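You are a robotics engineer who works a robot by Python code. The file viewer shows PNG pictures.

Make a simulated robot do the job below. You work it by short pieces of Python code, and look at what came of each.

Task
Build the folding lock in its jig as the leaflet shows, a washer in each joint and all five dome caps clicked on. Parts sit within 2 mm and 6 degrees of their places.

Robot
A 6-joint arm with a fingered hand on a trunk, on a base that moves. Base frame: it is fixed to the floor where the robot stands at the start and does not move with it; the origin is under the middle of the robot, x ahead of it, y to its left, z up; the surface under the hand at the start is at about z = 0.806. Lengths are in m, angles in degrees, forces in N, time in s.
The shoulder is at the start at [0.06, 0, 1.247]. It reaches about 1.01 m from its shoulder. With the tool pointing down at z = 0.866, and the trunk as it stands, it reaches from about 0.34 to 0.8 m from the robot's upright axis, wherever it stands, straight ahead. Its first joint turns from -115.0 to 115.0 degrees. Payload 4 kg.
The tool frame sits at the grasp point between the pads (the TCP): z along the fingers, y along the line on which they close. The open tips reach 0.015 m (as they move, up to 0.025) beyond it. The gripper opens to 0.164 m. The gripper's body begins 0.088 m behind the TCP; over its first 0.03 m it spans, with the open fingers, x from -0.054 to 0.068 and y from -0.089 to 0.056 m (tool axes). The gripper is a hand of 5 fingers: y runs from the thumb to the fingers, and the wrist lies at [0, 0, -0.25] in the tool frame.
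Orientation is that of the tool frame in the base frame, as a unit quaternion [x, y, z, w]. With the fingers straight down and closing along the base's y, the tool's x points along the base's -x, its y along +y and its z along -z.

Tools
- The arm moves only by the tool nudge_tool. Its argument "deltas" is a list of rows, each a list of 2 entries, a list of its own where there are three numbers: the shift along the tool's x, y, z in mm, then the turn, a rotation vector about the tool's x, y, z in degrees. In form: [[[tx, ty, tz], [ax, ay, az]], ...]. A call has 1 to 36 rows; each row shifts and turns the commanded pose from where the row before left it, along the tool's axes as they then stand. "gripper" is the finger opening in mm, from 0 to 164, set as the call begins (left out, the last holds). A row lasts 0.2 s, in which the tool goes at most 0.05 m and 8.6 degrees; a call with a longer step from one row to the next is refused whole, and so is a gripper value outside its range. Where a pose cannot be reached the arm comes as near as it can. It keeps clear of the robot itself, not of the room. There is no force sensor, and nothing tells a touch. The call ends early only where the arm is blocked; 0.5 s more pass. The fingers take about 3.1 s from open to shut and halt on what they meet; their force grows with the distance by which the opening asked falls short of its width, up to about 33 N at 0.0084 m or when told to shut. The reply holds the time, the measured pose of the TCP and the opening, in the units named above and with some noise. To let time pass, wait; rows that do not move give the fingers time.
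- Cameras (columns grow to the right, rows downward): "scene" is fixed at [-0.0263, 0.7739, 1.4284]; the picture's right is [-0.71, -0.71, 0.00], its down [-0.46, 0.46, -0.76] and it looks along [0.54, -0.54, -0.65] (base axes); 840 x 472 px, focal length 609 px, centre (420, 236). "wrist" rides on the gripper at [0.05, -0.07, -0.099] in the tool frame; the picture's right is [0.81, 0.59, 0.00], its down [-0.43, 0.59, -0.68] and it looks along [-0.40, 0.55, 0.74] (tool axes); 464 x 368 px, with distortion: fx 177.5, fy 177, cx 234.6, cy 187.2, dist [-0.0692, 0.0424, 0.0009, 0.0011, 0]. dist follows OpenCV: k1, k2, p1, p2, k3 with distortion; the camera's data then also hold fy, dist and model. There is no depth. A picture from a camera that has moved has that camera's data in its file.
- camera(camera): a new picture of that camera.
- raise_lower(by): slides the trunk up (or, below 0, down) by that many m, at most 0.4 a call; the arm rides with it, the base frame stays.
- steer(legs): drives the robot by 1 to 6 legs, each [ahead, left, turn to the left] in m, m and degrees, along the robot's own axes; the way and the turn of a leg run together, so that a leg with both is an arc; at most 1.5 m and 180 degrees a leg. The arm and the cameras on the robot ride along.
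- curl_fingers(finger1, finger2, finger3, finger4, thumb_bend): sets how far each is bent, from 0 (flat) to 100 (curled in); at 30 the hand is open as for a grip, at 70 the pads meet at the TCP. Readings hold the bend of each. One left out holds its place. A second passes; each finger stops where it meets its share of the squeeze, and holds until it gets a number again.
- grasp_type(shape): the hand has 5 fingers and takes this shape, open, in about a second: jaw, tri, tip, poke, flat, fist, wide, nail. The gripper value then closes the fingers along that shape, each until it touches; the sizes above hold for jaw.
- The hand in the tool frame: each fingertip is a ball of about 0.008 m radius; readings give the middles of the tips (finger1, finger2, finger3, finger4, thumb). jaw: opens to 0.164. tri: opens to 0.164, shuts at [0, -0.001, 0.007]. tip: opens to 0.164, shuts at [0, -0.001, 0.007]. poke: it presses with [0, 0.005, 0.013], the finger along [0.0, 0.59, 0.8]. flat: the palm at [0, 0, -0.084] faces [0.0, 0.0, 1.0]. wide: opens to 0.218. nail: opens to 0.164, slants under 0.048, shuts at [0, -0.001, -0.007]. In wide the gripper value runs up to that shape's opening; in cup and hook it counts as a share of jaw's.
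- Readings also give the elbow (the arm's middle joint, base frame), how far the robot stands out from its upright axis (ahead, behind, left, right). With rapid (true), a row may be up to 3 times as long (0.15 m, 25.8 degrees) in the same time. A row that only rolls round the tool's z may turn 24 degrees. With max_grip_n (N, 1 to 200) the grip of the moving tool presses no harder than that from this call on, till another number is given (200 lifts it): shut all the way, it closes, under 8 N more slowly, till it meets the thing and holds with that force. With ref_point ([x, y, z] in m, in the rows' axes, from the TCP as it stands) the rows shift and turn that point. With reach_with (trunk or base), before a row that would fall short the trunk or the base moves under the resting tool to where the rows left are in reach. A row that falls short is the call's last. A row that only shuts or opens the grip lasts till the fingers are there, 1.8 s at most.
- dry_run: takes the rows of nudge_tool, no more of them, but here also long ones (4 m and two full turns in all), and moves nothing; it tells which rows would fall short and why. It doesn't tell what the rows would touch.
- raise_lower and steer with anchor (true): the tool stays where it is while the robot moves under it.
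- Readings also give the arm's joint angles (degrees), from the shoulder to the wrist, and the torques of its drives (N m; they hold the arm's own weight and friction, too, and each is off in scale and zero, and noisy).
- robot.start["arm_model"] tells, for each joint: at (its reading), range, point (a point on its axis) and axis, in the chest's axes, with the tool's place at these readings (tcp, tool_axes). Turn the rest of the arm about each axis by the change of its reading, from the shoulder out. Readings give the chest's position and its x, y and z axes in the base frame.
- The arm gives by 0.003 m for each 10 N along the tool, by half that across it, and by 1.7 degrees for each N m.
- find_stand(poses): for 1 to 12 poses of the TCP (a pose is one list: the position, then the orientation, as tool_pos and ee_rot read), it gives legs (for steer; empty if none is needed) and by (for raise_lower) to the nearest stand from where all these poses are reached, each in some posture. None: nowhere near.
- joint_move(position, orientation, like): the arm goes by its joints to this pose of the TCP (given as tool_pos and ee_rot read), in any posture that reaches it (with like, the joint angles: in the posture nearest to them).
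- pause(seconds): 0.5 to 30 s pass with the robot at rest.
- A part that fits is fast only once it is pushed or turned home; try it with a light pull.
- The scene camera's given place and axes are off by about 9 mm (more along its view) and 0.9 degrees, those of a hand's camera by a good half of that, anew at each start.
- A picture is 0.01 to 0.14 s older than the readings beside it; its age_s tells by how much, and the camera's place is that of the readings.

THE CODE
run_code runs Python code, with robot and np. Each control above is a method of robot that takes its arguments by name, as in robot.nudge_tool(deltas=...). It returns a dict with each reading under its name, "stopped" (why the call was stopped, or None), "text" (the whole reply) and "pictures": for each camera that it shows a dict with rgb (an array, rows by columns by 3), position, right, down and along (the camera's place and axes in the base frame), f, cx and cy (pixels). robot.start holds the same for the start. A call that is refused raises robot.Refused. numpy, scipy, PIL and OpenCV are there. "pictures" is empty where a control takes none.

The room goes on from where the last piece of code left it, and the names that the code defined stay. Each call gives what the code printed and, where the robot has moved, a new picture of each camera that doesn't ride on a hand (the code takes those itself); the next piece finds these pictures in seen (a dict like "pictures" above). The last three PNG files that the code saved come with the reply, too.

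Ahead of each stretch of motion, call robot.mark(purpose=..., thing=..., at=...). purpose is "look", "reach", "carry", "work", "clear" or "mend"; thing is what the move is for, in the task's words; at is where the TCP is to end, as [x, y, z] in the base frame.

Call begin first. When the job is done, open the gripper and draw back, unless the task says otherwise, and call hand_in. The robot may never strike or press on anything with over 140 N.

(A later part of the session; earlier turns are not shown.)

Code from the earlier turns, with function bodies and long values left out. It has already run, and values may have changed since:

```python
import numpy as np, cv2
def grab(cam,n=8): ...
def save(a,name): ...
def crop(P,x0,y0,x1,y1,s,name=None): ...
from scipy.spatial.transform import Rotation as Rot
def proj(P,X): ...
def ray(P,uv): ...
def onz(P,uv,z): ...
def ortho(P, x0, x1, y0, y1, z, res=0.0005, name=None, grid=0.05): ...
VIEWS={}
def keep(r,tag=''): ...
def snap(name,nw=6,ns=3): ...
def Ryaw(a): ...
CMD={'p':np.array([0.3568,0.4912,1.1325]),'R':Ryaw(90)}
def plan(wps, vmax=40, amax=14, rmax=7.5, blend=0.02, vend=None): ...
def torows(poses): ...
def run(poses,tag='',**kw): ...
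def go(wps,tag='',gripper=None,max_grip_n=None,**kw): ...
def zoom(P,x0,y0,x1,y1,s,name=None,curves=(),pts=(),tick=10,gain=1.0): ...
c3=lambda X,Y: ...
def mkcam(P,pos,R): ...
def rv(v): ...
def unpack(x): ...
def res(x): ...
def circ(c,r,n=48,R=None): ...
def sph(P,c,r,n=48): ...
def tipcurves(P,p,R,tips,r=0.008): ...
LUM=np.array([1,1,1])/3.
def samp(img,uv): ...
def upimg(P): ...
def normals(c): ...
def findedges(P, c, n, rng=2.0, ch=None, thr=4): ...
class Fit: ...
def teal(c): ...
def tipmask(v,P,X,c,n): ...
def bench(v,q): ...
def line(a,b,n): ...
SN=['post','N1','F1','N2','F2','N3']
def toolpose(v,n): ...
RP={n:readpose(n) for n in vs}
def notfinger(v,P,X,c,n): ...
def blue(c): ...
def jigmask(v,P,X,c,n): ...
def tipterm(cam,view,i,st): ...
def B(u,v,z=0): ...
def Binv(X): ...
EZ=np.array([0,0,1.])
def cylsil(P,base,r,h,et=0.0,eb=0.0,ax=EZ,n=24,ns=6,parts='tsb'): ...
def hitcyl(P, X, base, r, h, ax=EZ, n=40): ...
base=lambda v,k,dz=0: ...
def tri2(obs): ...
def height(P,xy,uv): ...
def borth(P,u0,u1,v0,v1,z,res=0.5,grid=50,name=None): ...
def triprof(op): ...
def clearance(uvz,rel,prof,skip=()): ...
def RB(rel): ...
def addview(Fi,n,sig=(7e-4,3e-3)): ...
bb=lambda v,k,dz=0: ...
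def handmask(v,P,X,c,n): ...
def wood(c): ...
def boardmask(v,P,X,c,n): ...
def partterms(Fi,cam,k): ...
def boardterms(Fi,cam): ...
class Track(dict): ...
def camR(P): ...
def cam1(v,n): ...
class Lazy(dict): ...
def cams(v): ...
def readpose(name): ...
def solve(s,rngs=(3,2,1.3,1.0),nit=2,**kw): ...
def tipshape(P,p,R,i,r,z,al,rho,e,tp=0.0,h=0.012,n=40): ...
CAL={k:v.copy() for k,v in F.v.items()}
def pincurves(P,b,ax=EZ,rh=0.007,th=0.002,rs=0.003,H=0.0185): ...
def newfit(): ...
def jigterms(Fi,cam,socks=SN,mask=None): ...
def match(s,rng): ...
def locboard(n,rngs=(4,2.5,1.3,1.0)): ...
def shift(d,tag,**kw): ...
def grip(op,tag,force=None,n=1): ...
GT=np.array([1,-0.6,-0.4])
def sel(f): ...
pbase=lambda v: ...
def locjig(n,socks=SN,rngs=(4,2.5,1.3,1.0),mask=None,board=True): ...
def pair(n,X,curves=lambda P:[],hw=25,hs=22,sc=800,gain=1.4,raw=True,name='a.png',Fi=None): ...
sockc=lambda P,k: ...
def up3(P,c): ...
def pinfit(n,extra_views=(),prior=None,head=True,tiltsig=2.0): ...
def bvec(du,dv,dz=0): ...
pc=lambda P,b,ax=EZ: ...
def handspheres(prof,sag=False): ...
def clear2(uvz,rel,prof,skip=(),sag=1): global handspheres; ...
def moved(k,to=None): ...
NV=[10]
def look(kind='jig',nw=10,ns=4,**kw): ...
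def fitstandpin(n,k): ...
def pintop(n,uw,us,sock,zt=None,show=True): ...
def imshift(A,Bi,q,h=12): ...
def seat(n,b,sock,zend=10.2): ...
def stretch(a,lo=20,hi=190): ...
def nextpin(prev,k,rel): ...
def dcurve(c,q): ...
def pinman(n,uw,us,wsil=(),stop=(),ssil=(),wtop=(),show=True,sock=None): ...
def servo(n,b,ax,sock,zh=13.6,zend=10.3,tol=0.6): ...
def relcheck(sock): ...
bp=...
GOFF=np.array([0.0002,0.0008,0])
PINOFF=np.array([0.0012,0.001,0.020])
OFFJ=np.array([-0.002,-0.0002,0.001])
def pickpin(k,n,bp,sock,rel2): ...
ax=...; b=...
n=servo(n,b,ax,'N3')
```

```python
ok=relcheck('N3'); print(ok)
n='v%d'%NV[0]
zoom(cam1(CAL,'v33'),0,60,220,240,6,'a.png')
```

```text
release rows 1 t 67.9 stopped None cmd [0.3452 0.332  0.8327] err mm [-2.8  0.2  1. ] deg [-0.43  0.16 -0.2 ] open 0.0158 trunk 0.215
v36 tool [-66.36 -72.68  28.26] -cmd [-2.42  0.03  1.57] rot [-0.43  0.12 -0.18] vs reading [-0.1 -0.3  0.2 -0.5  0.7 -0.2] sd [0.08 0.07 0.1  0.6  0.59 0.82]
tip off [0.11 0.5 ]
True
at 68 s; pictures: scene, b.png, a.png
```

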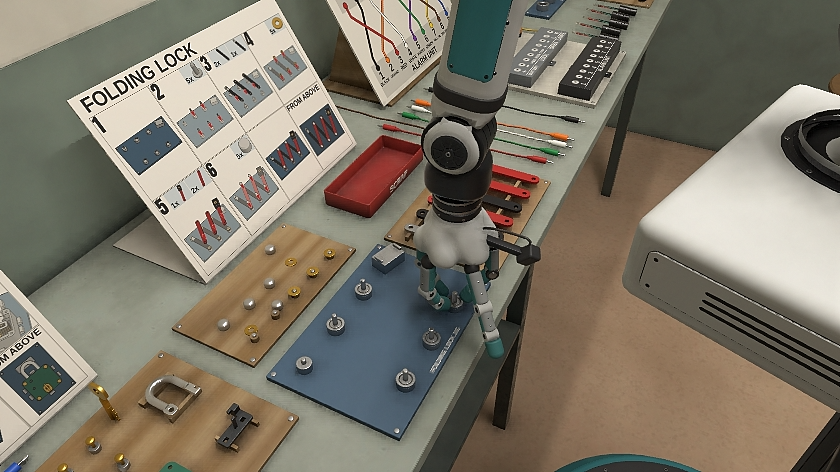

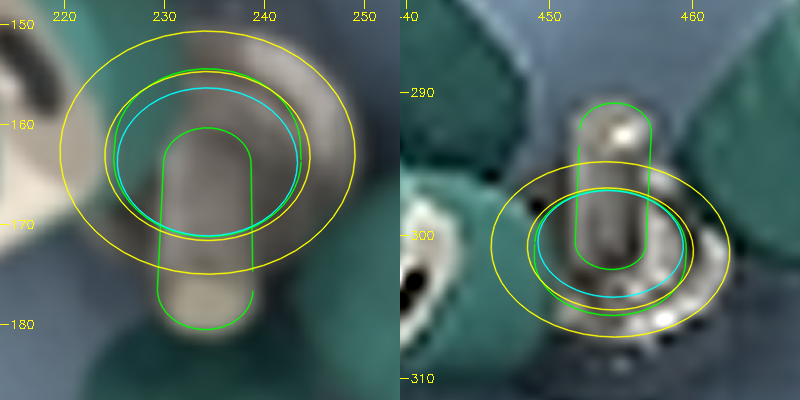

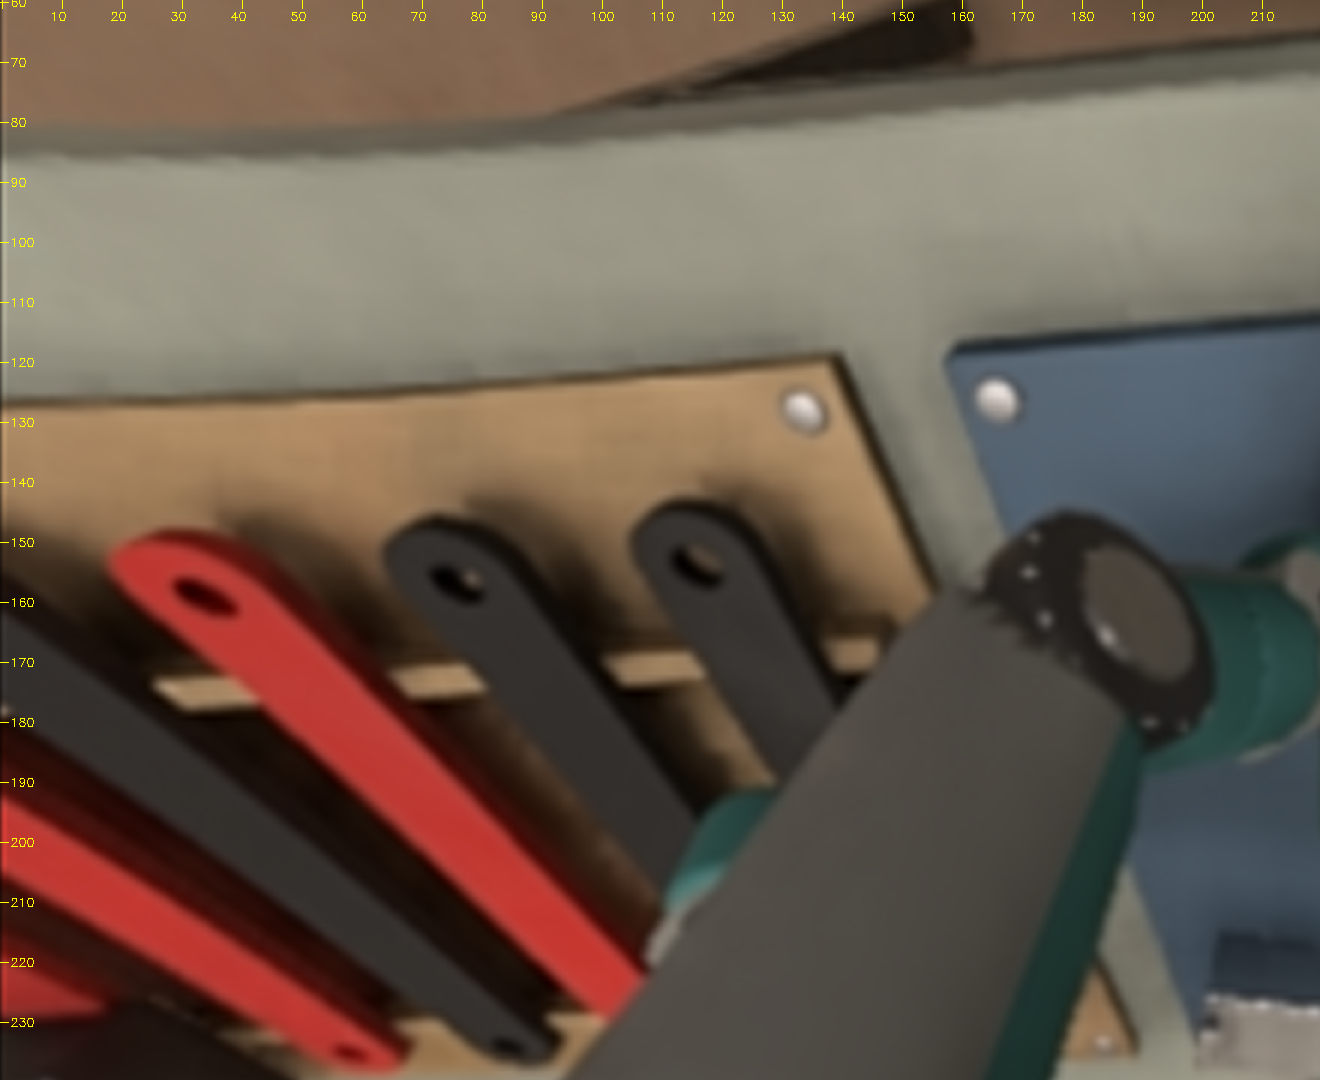

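```python
def stadium(L,r,ne=14,ns=26):
    a=np.linspace(-np.pi/2,np.pi/2,ne); e=np.stack([L+r*np.cos(a),r*np.sin(a)],1); s=np.stack([np.linspace(L,-L,ns+2)[1:-1],np.full(ns,r)],1)
    q=np.vstack([e,s,-e,-s]); nn=np.vstack([np.stack([np.cos(a),np.sin(a)],1),np.tile([0,1.],(ns,1))]); return q,np.vstack([nn,-nn])
def barpts(c,Rb,q,z=0): return c+np.column_stack([q,np.full(len(q),z)])@Rb.T     # c: middle of the top face
def facing(P,X,Nw): d=P['position']-X; return np.sum(d*Nw,1)/np.linalg.norm(d,axis=1)
def Rz(a): return rv([0,0,a])
BARS=['K1','K2','R1','K3','R2','R3']
G=newfit(); G.add('bar',[0.065,0.010,0.004,0.0038],[0.0003,0.002,0.002,0.001]); G.add('zr',0.011,0.003)
for i,k in enumerate(BARS): G.add(k,[-0.006,-0.187-0.042*i,0],[0.005,0.005,0.03])
def rackpose(v,k): return bench(v,[*v[k][:2],v['zr'][0]])[0],Rz(v['th'][0]+v[k][2])
def barterms(Fi,cam,k,pose,holes=(1,-1),xlim=(-1,1),extra=None,sig=0.35,bg='wood'):
    red=k[0]=='R'; q0,n0=stadium(1,0); okx=(stadium(0.065,0.01)[0][:,0]>=xlim[0])&(stadium(0.065,0.01)[0][:,0]<=xlim[1])
    top=lambda v,P:barpts(*pose(v),stadium(*v['bar'][:2])[0]); bot=lambda v,P:barpts(*pose(v),stadium(*v['bar'][:2])[0],-v['bar'][2])
    def fc(v,P,X): return facing(P,X,np.column_stack([n0,0*n0[:,0]])@pose(v)[1].T)
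    def isin(c_): return (c_[:,0]>1.8*c_[:,1]) if red else (c_.max(1)<85)&(np.abs(c_[:,0]-c_[:,2])<0.22*c_.mean(1)+2)&~teal(c_)
    def base(v,P,X,c,n): return okx&handmask(v,P,X,c,n)&(True if extra is None else extra(v,P,X,c,n))
    ins=lambda v:pose(v)[0]
    Fi.term(cam,top,ch=[1,-1,-0.3] if red else ([-1,0,0.3] if bg=='wood' else -LUM),mask=lambda v,P,X,c,n:base(v,P,X,c,n)&((fc(v,P,X)<0.03)|red)&isin(up3(P,c-2.5*n))&(red|(up3(P,c+2.5*n).mean(1)>up3(P,c-2.5*n).mean(1)+12)),name=k+'top',sig=sig,inside=ins,bias=None)
    if not red: Fi.term(cam,top,ch=LUM,mask=lambda v,P,X,c,n:base(v,P,X,c,n)&(fc(v,P,X)>0.35)&isin(up3(P,c-2.5*n)),name=k+'topn',sig=sig*1.5,inside=ins,thr=3)
    Fi.term(cam,bot,ch=[-.3,-1,-.3],mask=lambda v,P,X,c,n:base(v,P,X,c,n)&(fc(v,P,X)>0.2)&(up3(P,c+2.5*n).mean(1)>50),name=k+'bot',sig=sig*1.5,inside=ins,thr=8)
    for s_ in holes:
        fn=(lambda s_:lambda v,P:(lambda c,Rb:circ(c+Rb[:,0]*s_*v['bar'][0],v['bar'][3],24,Rb))(*pose(v)))(s_)
        Fi.term(cam,fn,ch=[-1,0.5,0] if red else (-LUM if (k=='K1' and s_==1) else None),mask=lambda v,P,X,c,n:handmask(v,P,X,c,n)&(True if extra is None else extra(v,P,X,c,n)),name=k+'hole',sig=sig*1.5,thr=5)
        Fi.terms[-1]['maxr']=2
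for k in BARS:
    for cam in ['S','v0','v2','v33']:
        if cam=='v0' and k not in('K1','K2','R1'): continue
        if cam=='v33' and k not in('K1','K2','R1'): continue
        if cam=='v2' and k not in('K1','K2','R1'): continue
        xl=(-1,0.04) if k in('K1','R3') else (-1,1)
        if cam=='v33' and k!='R1': xl=(-1,-0.035)
        barterms(G,cam,k,(lambda k:lambda v:rackpose(v,k))(k),holes=(-1,) if (k=='R3' or (cam=='v33' and k!='R1')) else (1,-1),xlim=xl)
G.solve((5,3,2,1.3,1.0))
for k in G.pri: print(k,(G.v[k]*1000).round(2),(G.sd[k]*1000).round(2))
G.show('S',(395,135,550,270),8,'a.png'); G.show('v33',(0,120,170,245),7,'b.png')
```

```text
bar [64.74 10.48  4.32  3.21] [0.07 0.03 0.11 0.07]
zr [13.08] [0.07]
K1 [  -4.97 -184.62   -3.24] [0.11 0.09 1.75]
K2 [  -5.57 -225.31    0.65] [0.11 0.09 1.48]
R1 [  -5.54 -266.09   -3.13] [0.09 0.08 1.19]
K3 [  -5.38 -307.45    0.52] [0.24 0.2  3.45]
R2 [  -5.12 -347.77    4.43] [0.23 0.17 3.03]
R3 [  -5.66 -393.45    8.05] [0.32 0.23 4.98]
at 68 s; pictures: a.png, b.png
```

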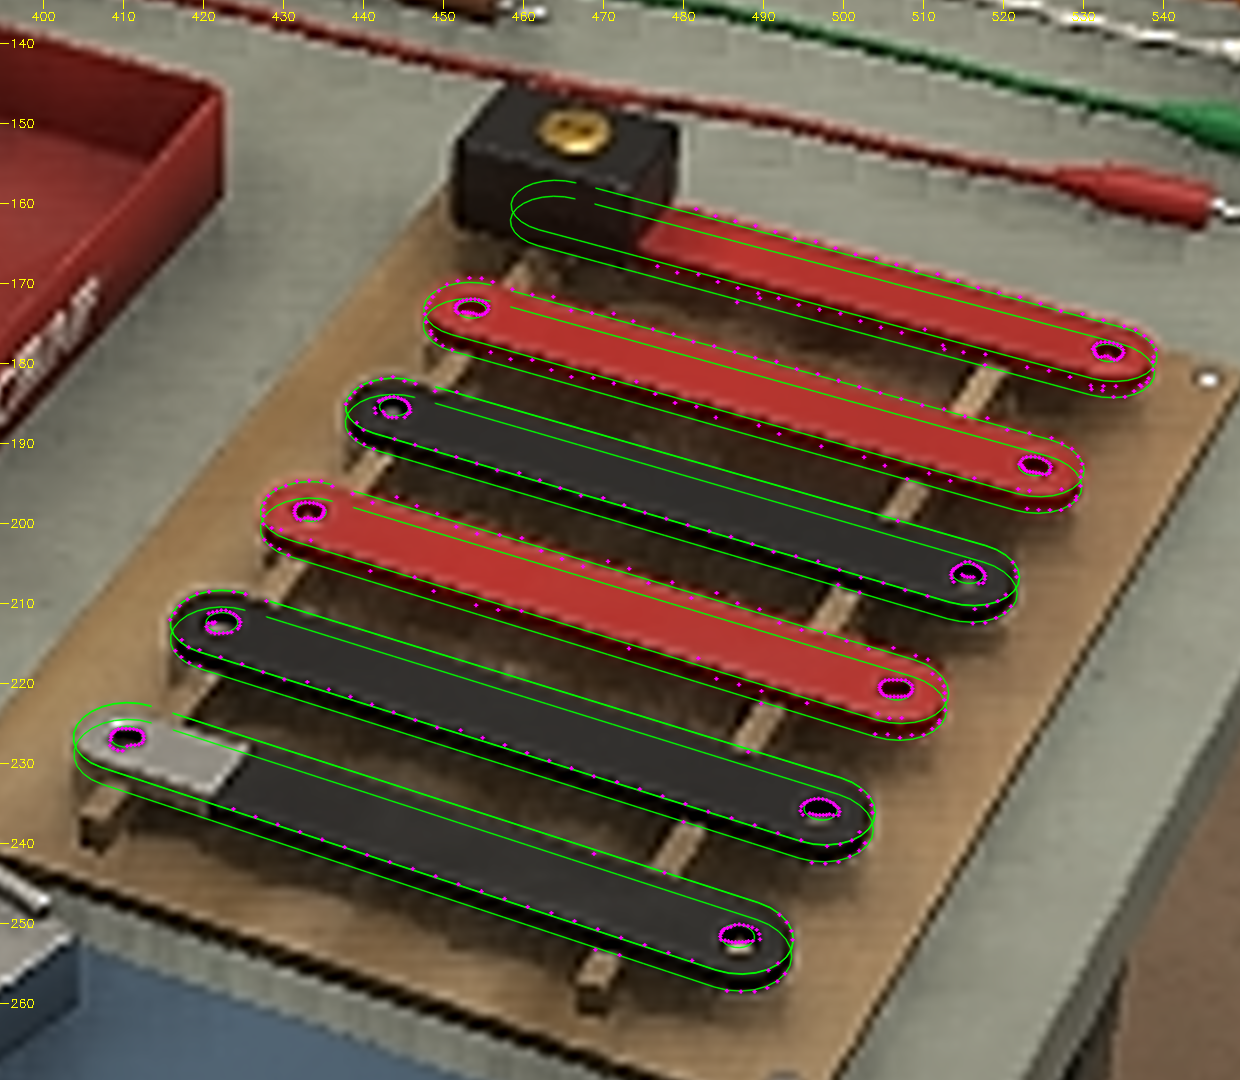

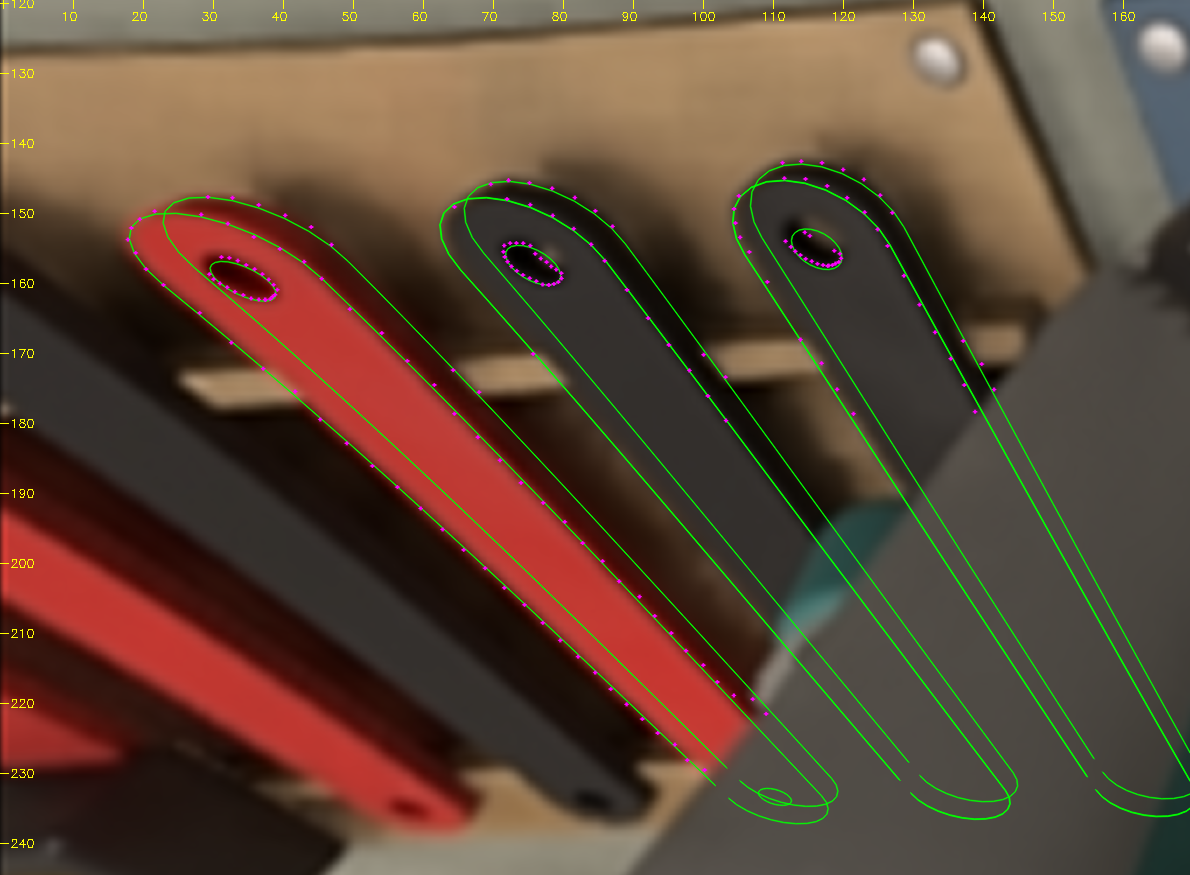

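```python
for k in G.pri: CAL[k]=G.v[k].copy()
robot.mark(purpose='reach',thing='black bar with the steel tip',at=list(B(-5,-184.6,12)))
p0=CMD['p'].copy()
r=go([([p0[0],p0[1],B(0,0,62)[2]],None),(B(-55,-100,75),RB(48))],'rise',vmax=25,amax=10,blend=0.014)
r=robot.grasp_type(shape='nail'); keep(r,'nail'); print(r['fingertips'],r['bend'],r['opening'])
r=go([(B(-5,-184.6,70)-OFFJ,RB(90)),(B(-5,-184.6,45)-OFFJ,None)],'over K1',gripper=30,vmax=14,amax=6,blend=0.02); print(r['fingertips'],r['bend'],r['opening'])
NV[0]+=1; n='v%d'%NV[0]; W,S_=snap(n,10,4); crop(W,0,0,464,368,3.5,'a.png')
RP[n]=readpose(n); CAL[n]=np.zeros(6); p,R=toolpose(CAL,n); q=proj(cam1(CAL,'S'),p)[0]
zoom(S_,q[0]-90,q[1]-70,q[0]+90,q[1]+50,8,'b.png')
```

```text
rise rows 5 t 69.4 stopped None cmd [0.3621 0.3096 0.881 ] err mm [-0.9 -1.7  2.1] deg [-0.2   0.16 -0.2 ] open 0.0158 trunk 0.215
[[0.1089, -0.0349, -0.0075], [0.0522, 0.0706, 0.0063], [-0.0512, 0.0711, 0.0075], [-0.1126, -0.0375, -0.0115], [0.0001, -0.0893, 0.0064]] [3.0, 31.0, 31.0, 0.0, 32.0] 0.1549
over K1 rows 11 t 73.1 stopped None cmd [0.438 0.245 0.85 ] err mm [-3.7 -0.6  1.3] deg [ 0.06  0.36 -0.01] open 0.0316 trunk 0.215
[[0.1089, -0.0349, -0.0075], [0.0124, 0.0185, -0.0084], [-0.013, 0.0175, -0.0086], [-0.1126, -0.0375, -0.0115], [-0.0004, -0.0249, -0.0073]] [1.0, 69.0, 69.0, 0.0, 56.0] 0.0316
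at 73 s; pictures: scene, a.png, b.png
```

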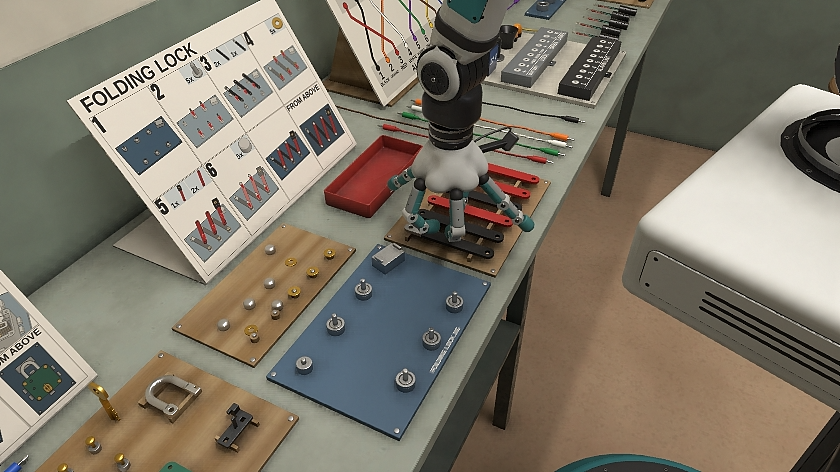

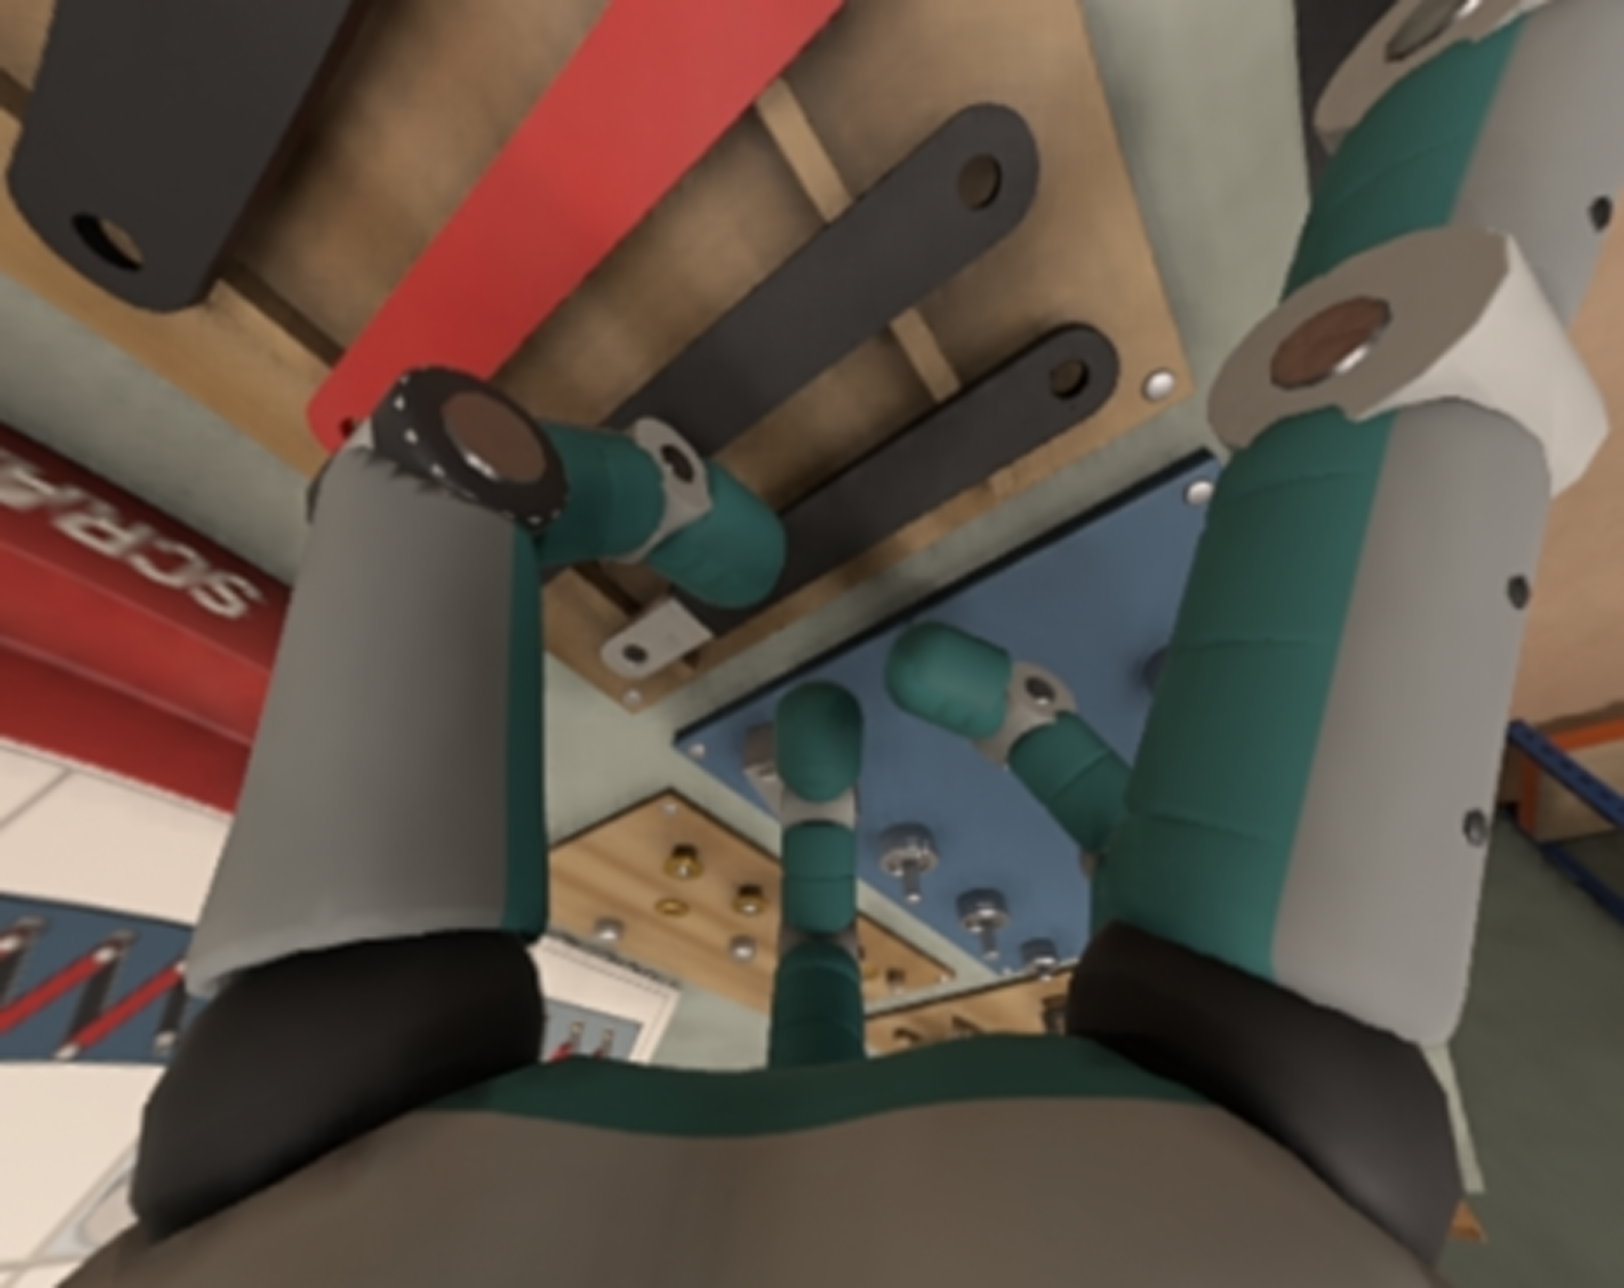

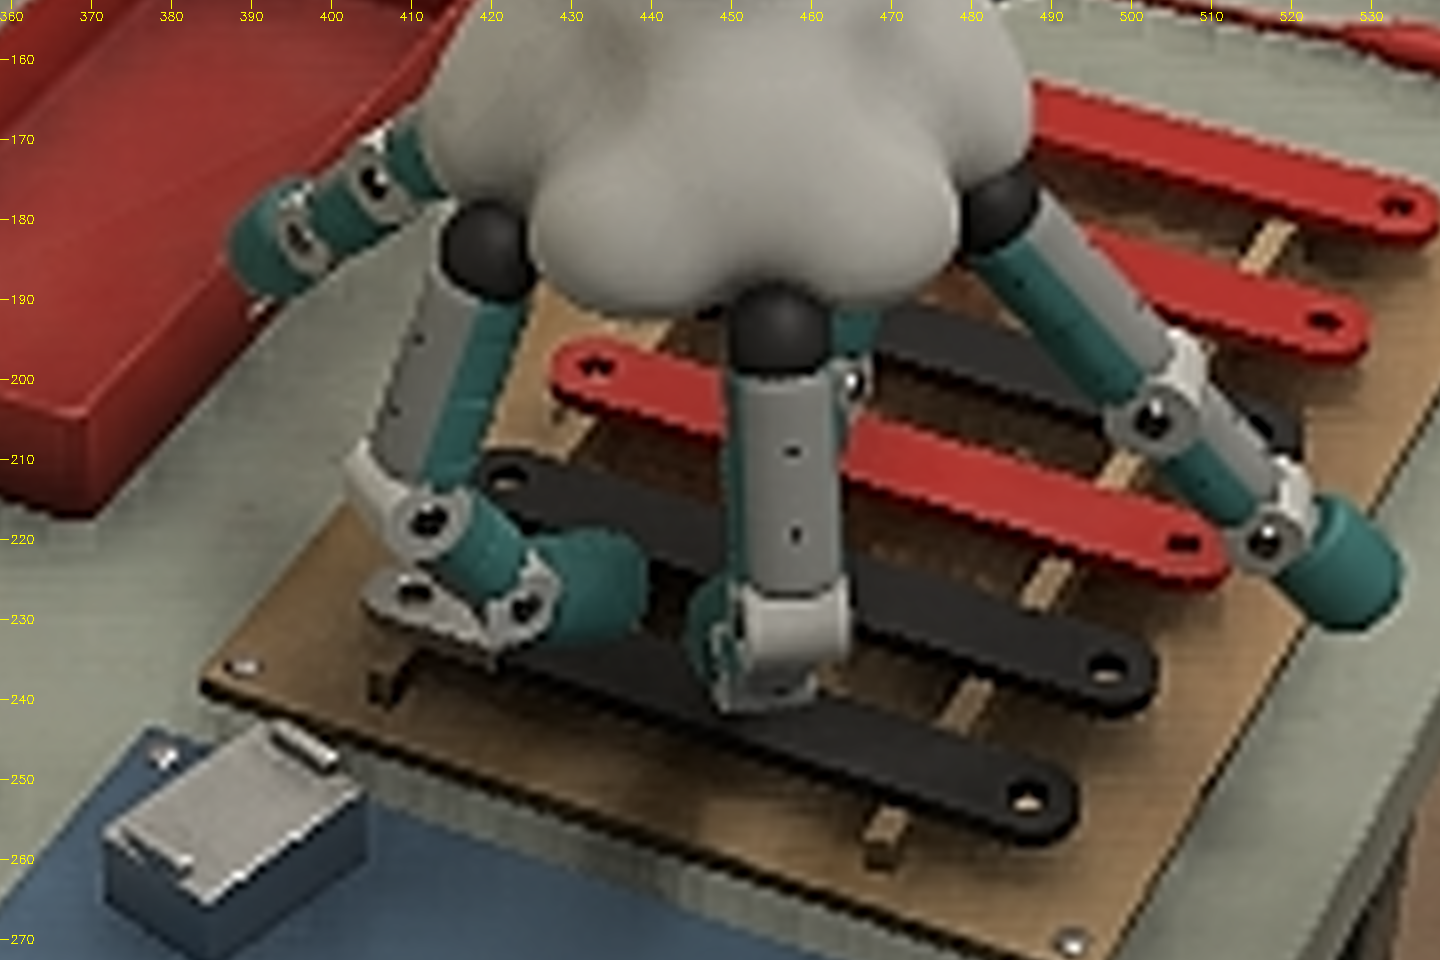

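```python
def rackedges(Fi,cam):
    P=cam1(Fi.v,cam)
    for k in range(3):
        def fn(v,P,k=k):
            u0,u1,v0,v1=v['rack']; z=v['zb'][0]; m=0.006
            a,b=[((u0,v0+m),(u0,v1-m)),((u1,v0+m),(u1,v1-m)),((u0+m,v1),(u1-m,v1))][k]
            return bench(v,line([*a,z],[*b,z],60))
        ins=lambda v:bench(v,[0,-0.29,-0.002])[0]
        mid=fn(Fi.v,None).mean(0); out=mid-ins(Fi.v); cs=(P['position']-mid)@out/np.linalg.norm(out)/np.linalg.norm(P['position']-mid)
        if cs<0.05: Fi.term(cam,fn,ch=[1,-0.8,-0.3],mask=boardmask,name='redge%d'%k,inside=ins,sig=0.35,thr=3)
G=newfit(); addview(G,n,(6e-4,2e-3)); G.add('bar',CAL['bar'],[0.0003,0.002,0.002,0.001]); G.add('zr',CAL['zr'],0.003); G.add('rack',[-0.095,0.095,-0.422,-0.1577],0.002)
for k in BARS: G.add(k,CAL[k],[0.002,0.002,0.02])
for k in BARS:
    for cam in ['S','v0','v2','v33',n]:
        if cam in('v0','v33','v2') and k not in('K1','K2','R1'): continue
        if cam==n and k in('R2','R3'): continue
        xl=(-1,0.04) if k in('K1','R3') else (-1,1)
        if cam=='v33' and k!='R1': xl=(-1,-0.035)
        if cam==n and k in('K2','R1'): xl=(-1,0.02)
        barterms(G,cam,k,(lambda k:lambda v:rackpose(v,k))(k),holes=(-1,) if (k=='R3' or (cam=='v33' and k!='R1') or (cam==n and k in('K2','R1'))) else (1,-1),xlim=xl)
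for cam in('S','v0','v2','v33',n): rackedges(G,cam)
jigterms(G,n,['F1','F2']); 
G.solve((4,3,2,1.3,1.0))
for k in G.pri: print(k,(G.v[k]*1000).round(2),(G.sd[k]*1000).round(2)); CAL[k]=G.v[k].copy()
G.show(n,(0,0,360,240),4.4,'a.png')
Fi=newfit()
for i,st in((1,'n1'),(2,'n2'),(4,'n4')):
    Fi.add(st,[0.024,-0.006,1.4],[0.003,0.003,0.4])
    for cam in(n,'S'+n):
        def fn(v,P,i=i,st=st):
            p,R=toolpose(v,n); return tipshape(P,p,R,i,*v[st],*v['thumbshape' if i==4 else 'tipshape'],h=0.009)
        if cam==n or i==2: Fi.term(cam,fn,ch=[-0.8,1,-0.4] if cam==n else [-1,1,0.3],mask=lambda v,P,X,c,nn:teal(up3(P,c-nn*2.5))&~teal(up3(P,c+nn*2.5)),name='tip%d'%i,sig=0.5,thr=2)
Fi.solve((5,4,3,2,1.2)); print({k:(Fi.v[k]*1000).round(2) for k in Fi.pri})
a=Fi.show(n,(165,110,325,250),6,gain=1.4); b=zoom(cam1(CAL,n),165,110,325,250,6,gain=1.4); save(np.hstack([a,b]),'b.png')
```

```text
v37 [ 0.58  0.47  0.94 -4.17 -5.13 -1.44] [0.1  0.06 0.08 0.49 1.   0.52]
bar [64.95 10.17  4.47  3.71] [0.05 0.02 0.1  0.03]
zr [12.92] [0.06]
rack [ -95.1    94.68 -422.   -157.74] [0.08 0.06 2.   0.07]
K1 [  -5.1  -184.56   -2.48] [0.08 0.06 1.14]
K2 [  -5.3  -225.48   -2.94] [0.08 0.07 1.1 ]
R1 [  -5.5  -266.24   -2.32] [0.09 0.06 0.96]
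K3 [  -5.19 -307.58   -2.8 ] [0.13 0.16 2.43]
R2 [  -4.87 -348.39    6.21] [0.22 0.16 2.95]
R3 [  -5.49 -393.69   12.1 ] [0.32 0.23 5.1 ]
{'n1': array([  24.51,   -5.57, 1336.03]), 'n2': array([  25.65,   -4.27, 1401.64]), 'n4': array([  24.2 ,   -9.35, 2026.06])}
at 73 s; pictures: a.png, b.png
```

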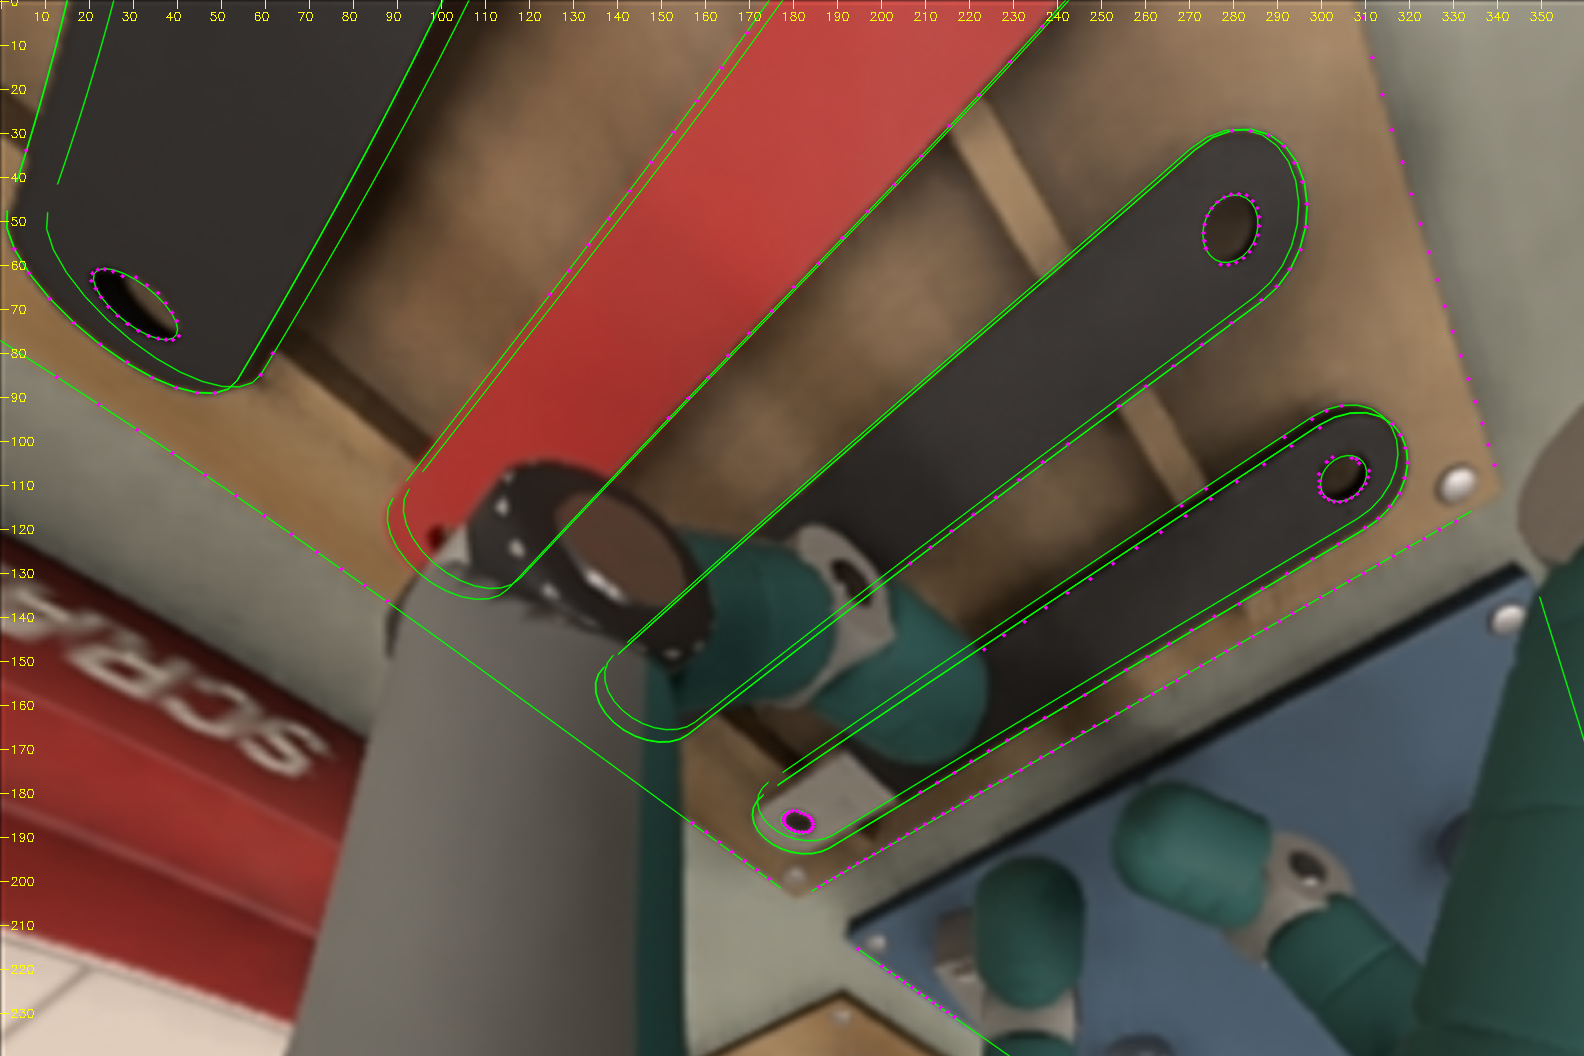

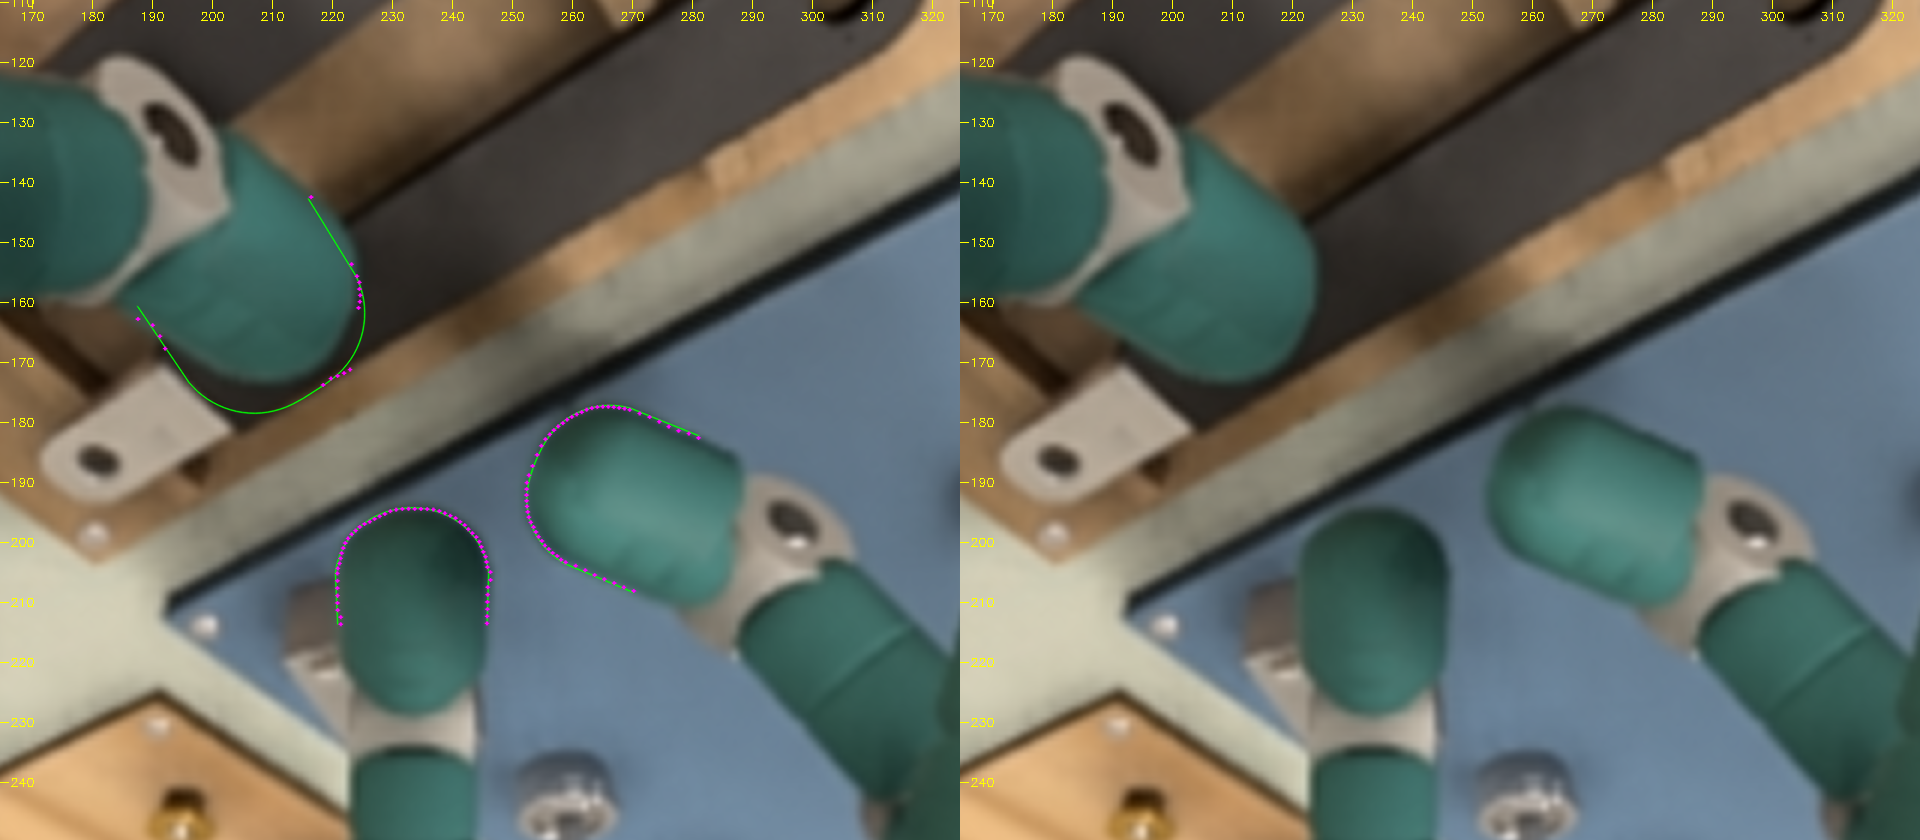

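```python
def locrack(n,bars=(),rngs=(4,2.5,1.3,1.0),free=(),socks=(),lim={}):
    Fi=newfit(); addview(Fi,n,(8e-4,2e-3)); rackedges(Fi,n); jigterms(Fi,n,socks); boardterms(Fi,n)
    for k in tuple(bars)+tuple(free):
        if k in free: Fi.add(k,CAL[k],[0.003,0.003,0.04])
        barterms(Fi,n,k,(lambda k:lambda v:rackpose(v,k))(k),holes=(-1,),xlim=lim.get(k,(-1,0.015)))
    Fi.solve(rngs); CAL[n]=Fi.v[n]; p,R=toolpose(CAL,n); r=VIEWS[n]['r']
    for k in free: CAL[k]=Fi.v[k]; print(k,(CAL[k][:2]*1000).round(2),np.degrees(CAL[k][2]).round(2))
    print(n,'tool',Binv(p).round(2),'-cmd',((p-r['cp'])*1000).round(2),'rot',np.degrees(Rot.from_matrix(R@r['cR'].T).as_rotvec()).round(2),'vs reading',(Fi.v[n]*1000).round(1),'sd',(Fi.sd[n]*1000).round(2))
    return Fi,p,R
def look(kind='jig',nw=10,ns=4,**kw):
    NV[0]+=1; n='v%d'%NV[0]; snap(n,nw,ns)
    Fi,p,R={'jig':locjig,'board':locboard,'rack':locrack}[kind](n,**kw); return n,Fi,p,R
p,R=toolpose(CAL,n); OFFR=p-CMD['p']; print(Binv(p),OFFR)
r=go([(B(-5,-181,58)-OFFR,None)],'up',vmax=10,amax=6)
r=robot.grasp_type(shape='tri'); keep(r,'tri')
p0=CMD['p'].copy(); p1=B(-5,-179.5,52)-OFFR; p2=B(-5,-179.5,33)-OFFR
r=run([(p0+(p1-p0)*f,CMD['R']) for f in np.linspace(0,1,10)[1:]]+[(p1+(p2-p1)*f,CMD['R']) for f in(0.25,0.55,0.85,1)],'over gap',gripper=30); print(r['fingertips'])
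n,Fi,p,R=look('rack',8,3,bars=('K1','K2','R1'))
Fi.show(n,(100,40,360,240),5,'a.png',gain=1.3,more=[(proj(cam1(CAL,n),sph(cam1(CAL,n),p+R@np.array(r['fingertips'][i]),0.008)),(255,255,0)) for i in(1,2,4)])
```

```text
[  -5.71879109 -184.14946931   45.96819873] [-2.82347425e-03  3.78586644e-06  1.96819873e-03]
up rows 3 t 74.2 stopped None cmd [0.4377 0.2483 0.862 ] err mm [-2.2 -1.1  3.1] deg [ 0.06  0.36 -0.01] open 0.0298 trunk 0.215
over gap rows 13 t 80.7 stopped None cmd [0.4373 0.2497 0.837 ] err mm [-3.1 -0.2  1.1] deg [ 0.06  0.36 -0.01] open 0.0288 trunk 0.215
[[0.1093, -0.035, -0.007], [0.0135, 0.018, 0.0068], [-0.0131, 0.0179, 0.007], [-0.1081, -0.0354, -0.0061], [0.0008, -0.0226, 0.0069]]
v38 tool [  -4.83 -179.41   32.62] -cmd [-2.69  0.14  1.59] rot [-0.06  0.13 -0.07] vs reading [ 0.2  0.1  0.  -2.5 -4.4 -0.2] sd [0.05 0.02 0.05 0.36 0.64 0.45]
at 81 s; pictures: scene, a.png
```

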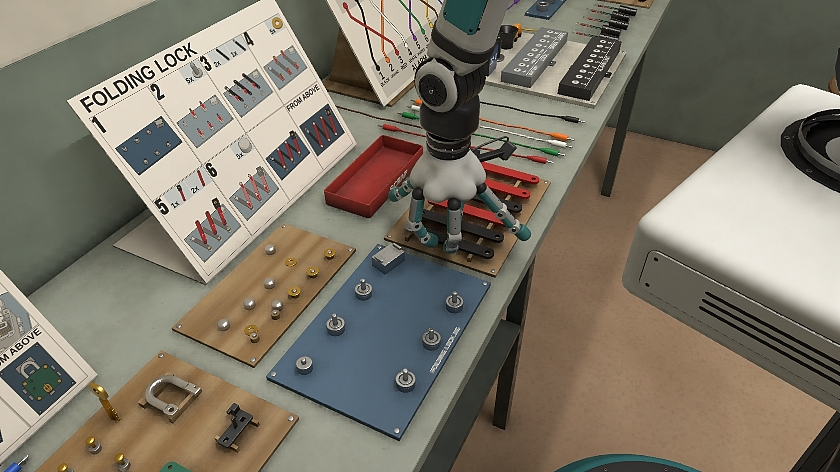

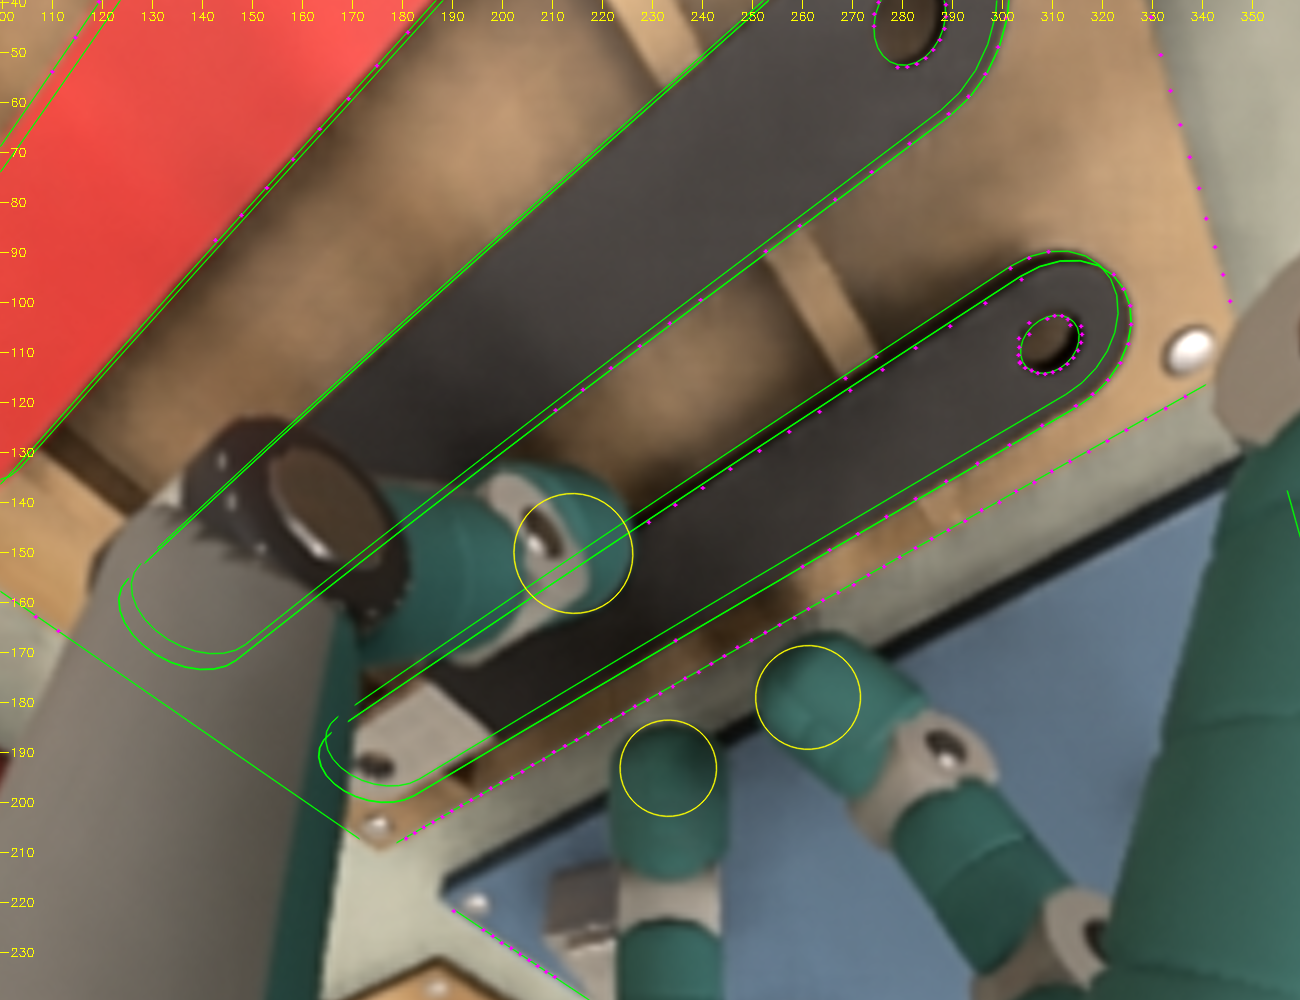

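```python
robot.mark(purpose='work',thing='black bar with the steel tip: slide it clear of its neighbour',at=list(B(-5,-168.5,25)))
p0=CMD['p'].copy()
r=run([(p0+bvec(*d),CMD['R']) for d in[(0,-0.4,-3.5),(0,-0.4,-7.0),(0,0.3,-7.6),(0,3.5,-7.6),(0,7.5,-7.6),(0,11,-7.6)]],'slide K1'); print(r['fingertips'])
CAL['K1']=CAL['K1']+[0,0.0095,0]
n,Fi,p,R=look('rack',8,3,bars=('K2','R1'),free=('K1',),rngs=(5,4,2.5,1.3,1))
Fi.show(n,(100,40,360,240),5,'a.png',gain=1.3)
```

```text
slide K1 rows 6 t 82.2 stopped None cmd [0.4338 0.2601 0.8294] err mm [-3.1 -0.   0.8] deg [ 0.06  0.36 -0.01] open 0.0288 trunk 0.215
[[0.1093, -0.035, -0.007], [0.0135, 0.018, 0.0068], [-0.0131, 0.0179, 0.007], [-0.1081, -0.0354, -0.0061], [0.0008, -0.0226, 0.0069]]
K1 [  -5.08 -174.87] 0.41
v39 tool [  -5.3  -168.9    25.53] -cmd [-2.99 -0.47  2.09] rot [-0.08  0.26 -0.03] vs reading [-0.  -0.1  1.4 -2.4 -1.8 -0.7] sd [0.06 0.03 0.07 0.36 0.81 0.52]
at 82 s; pictures: scene, a.png
```

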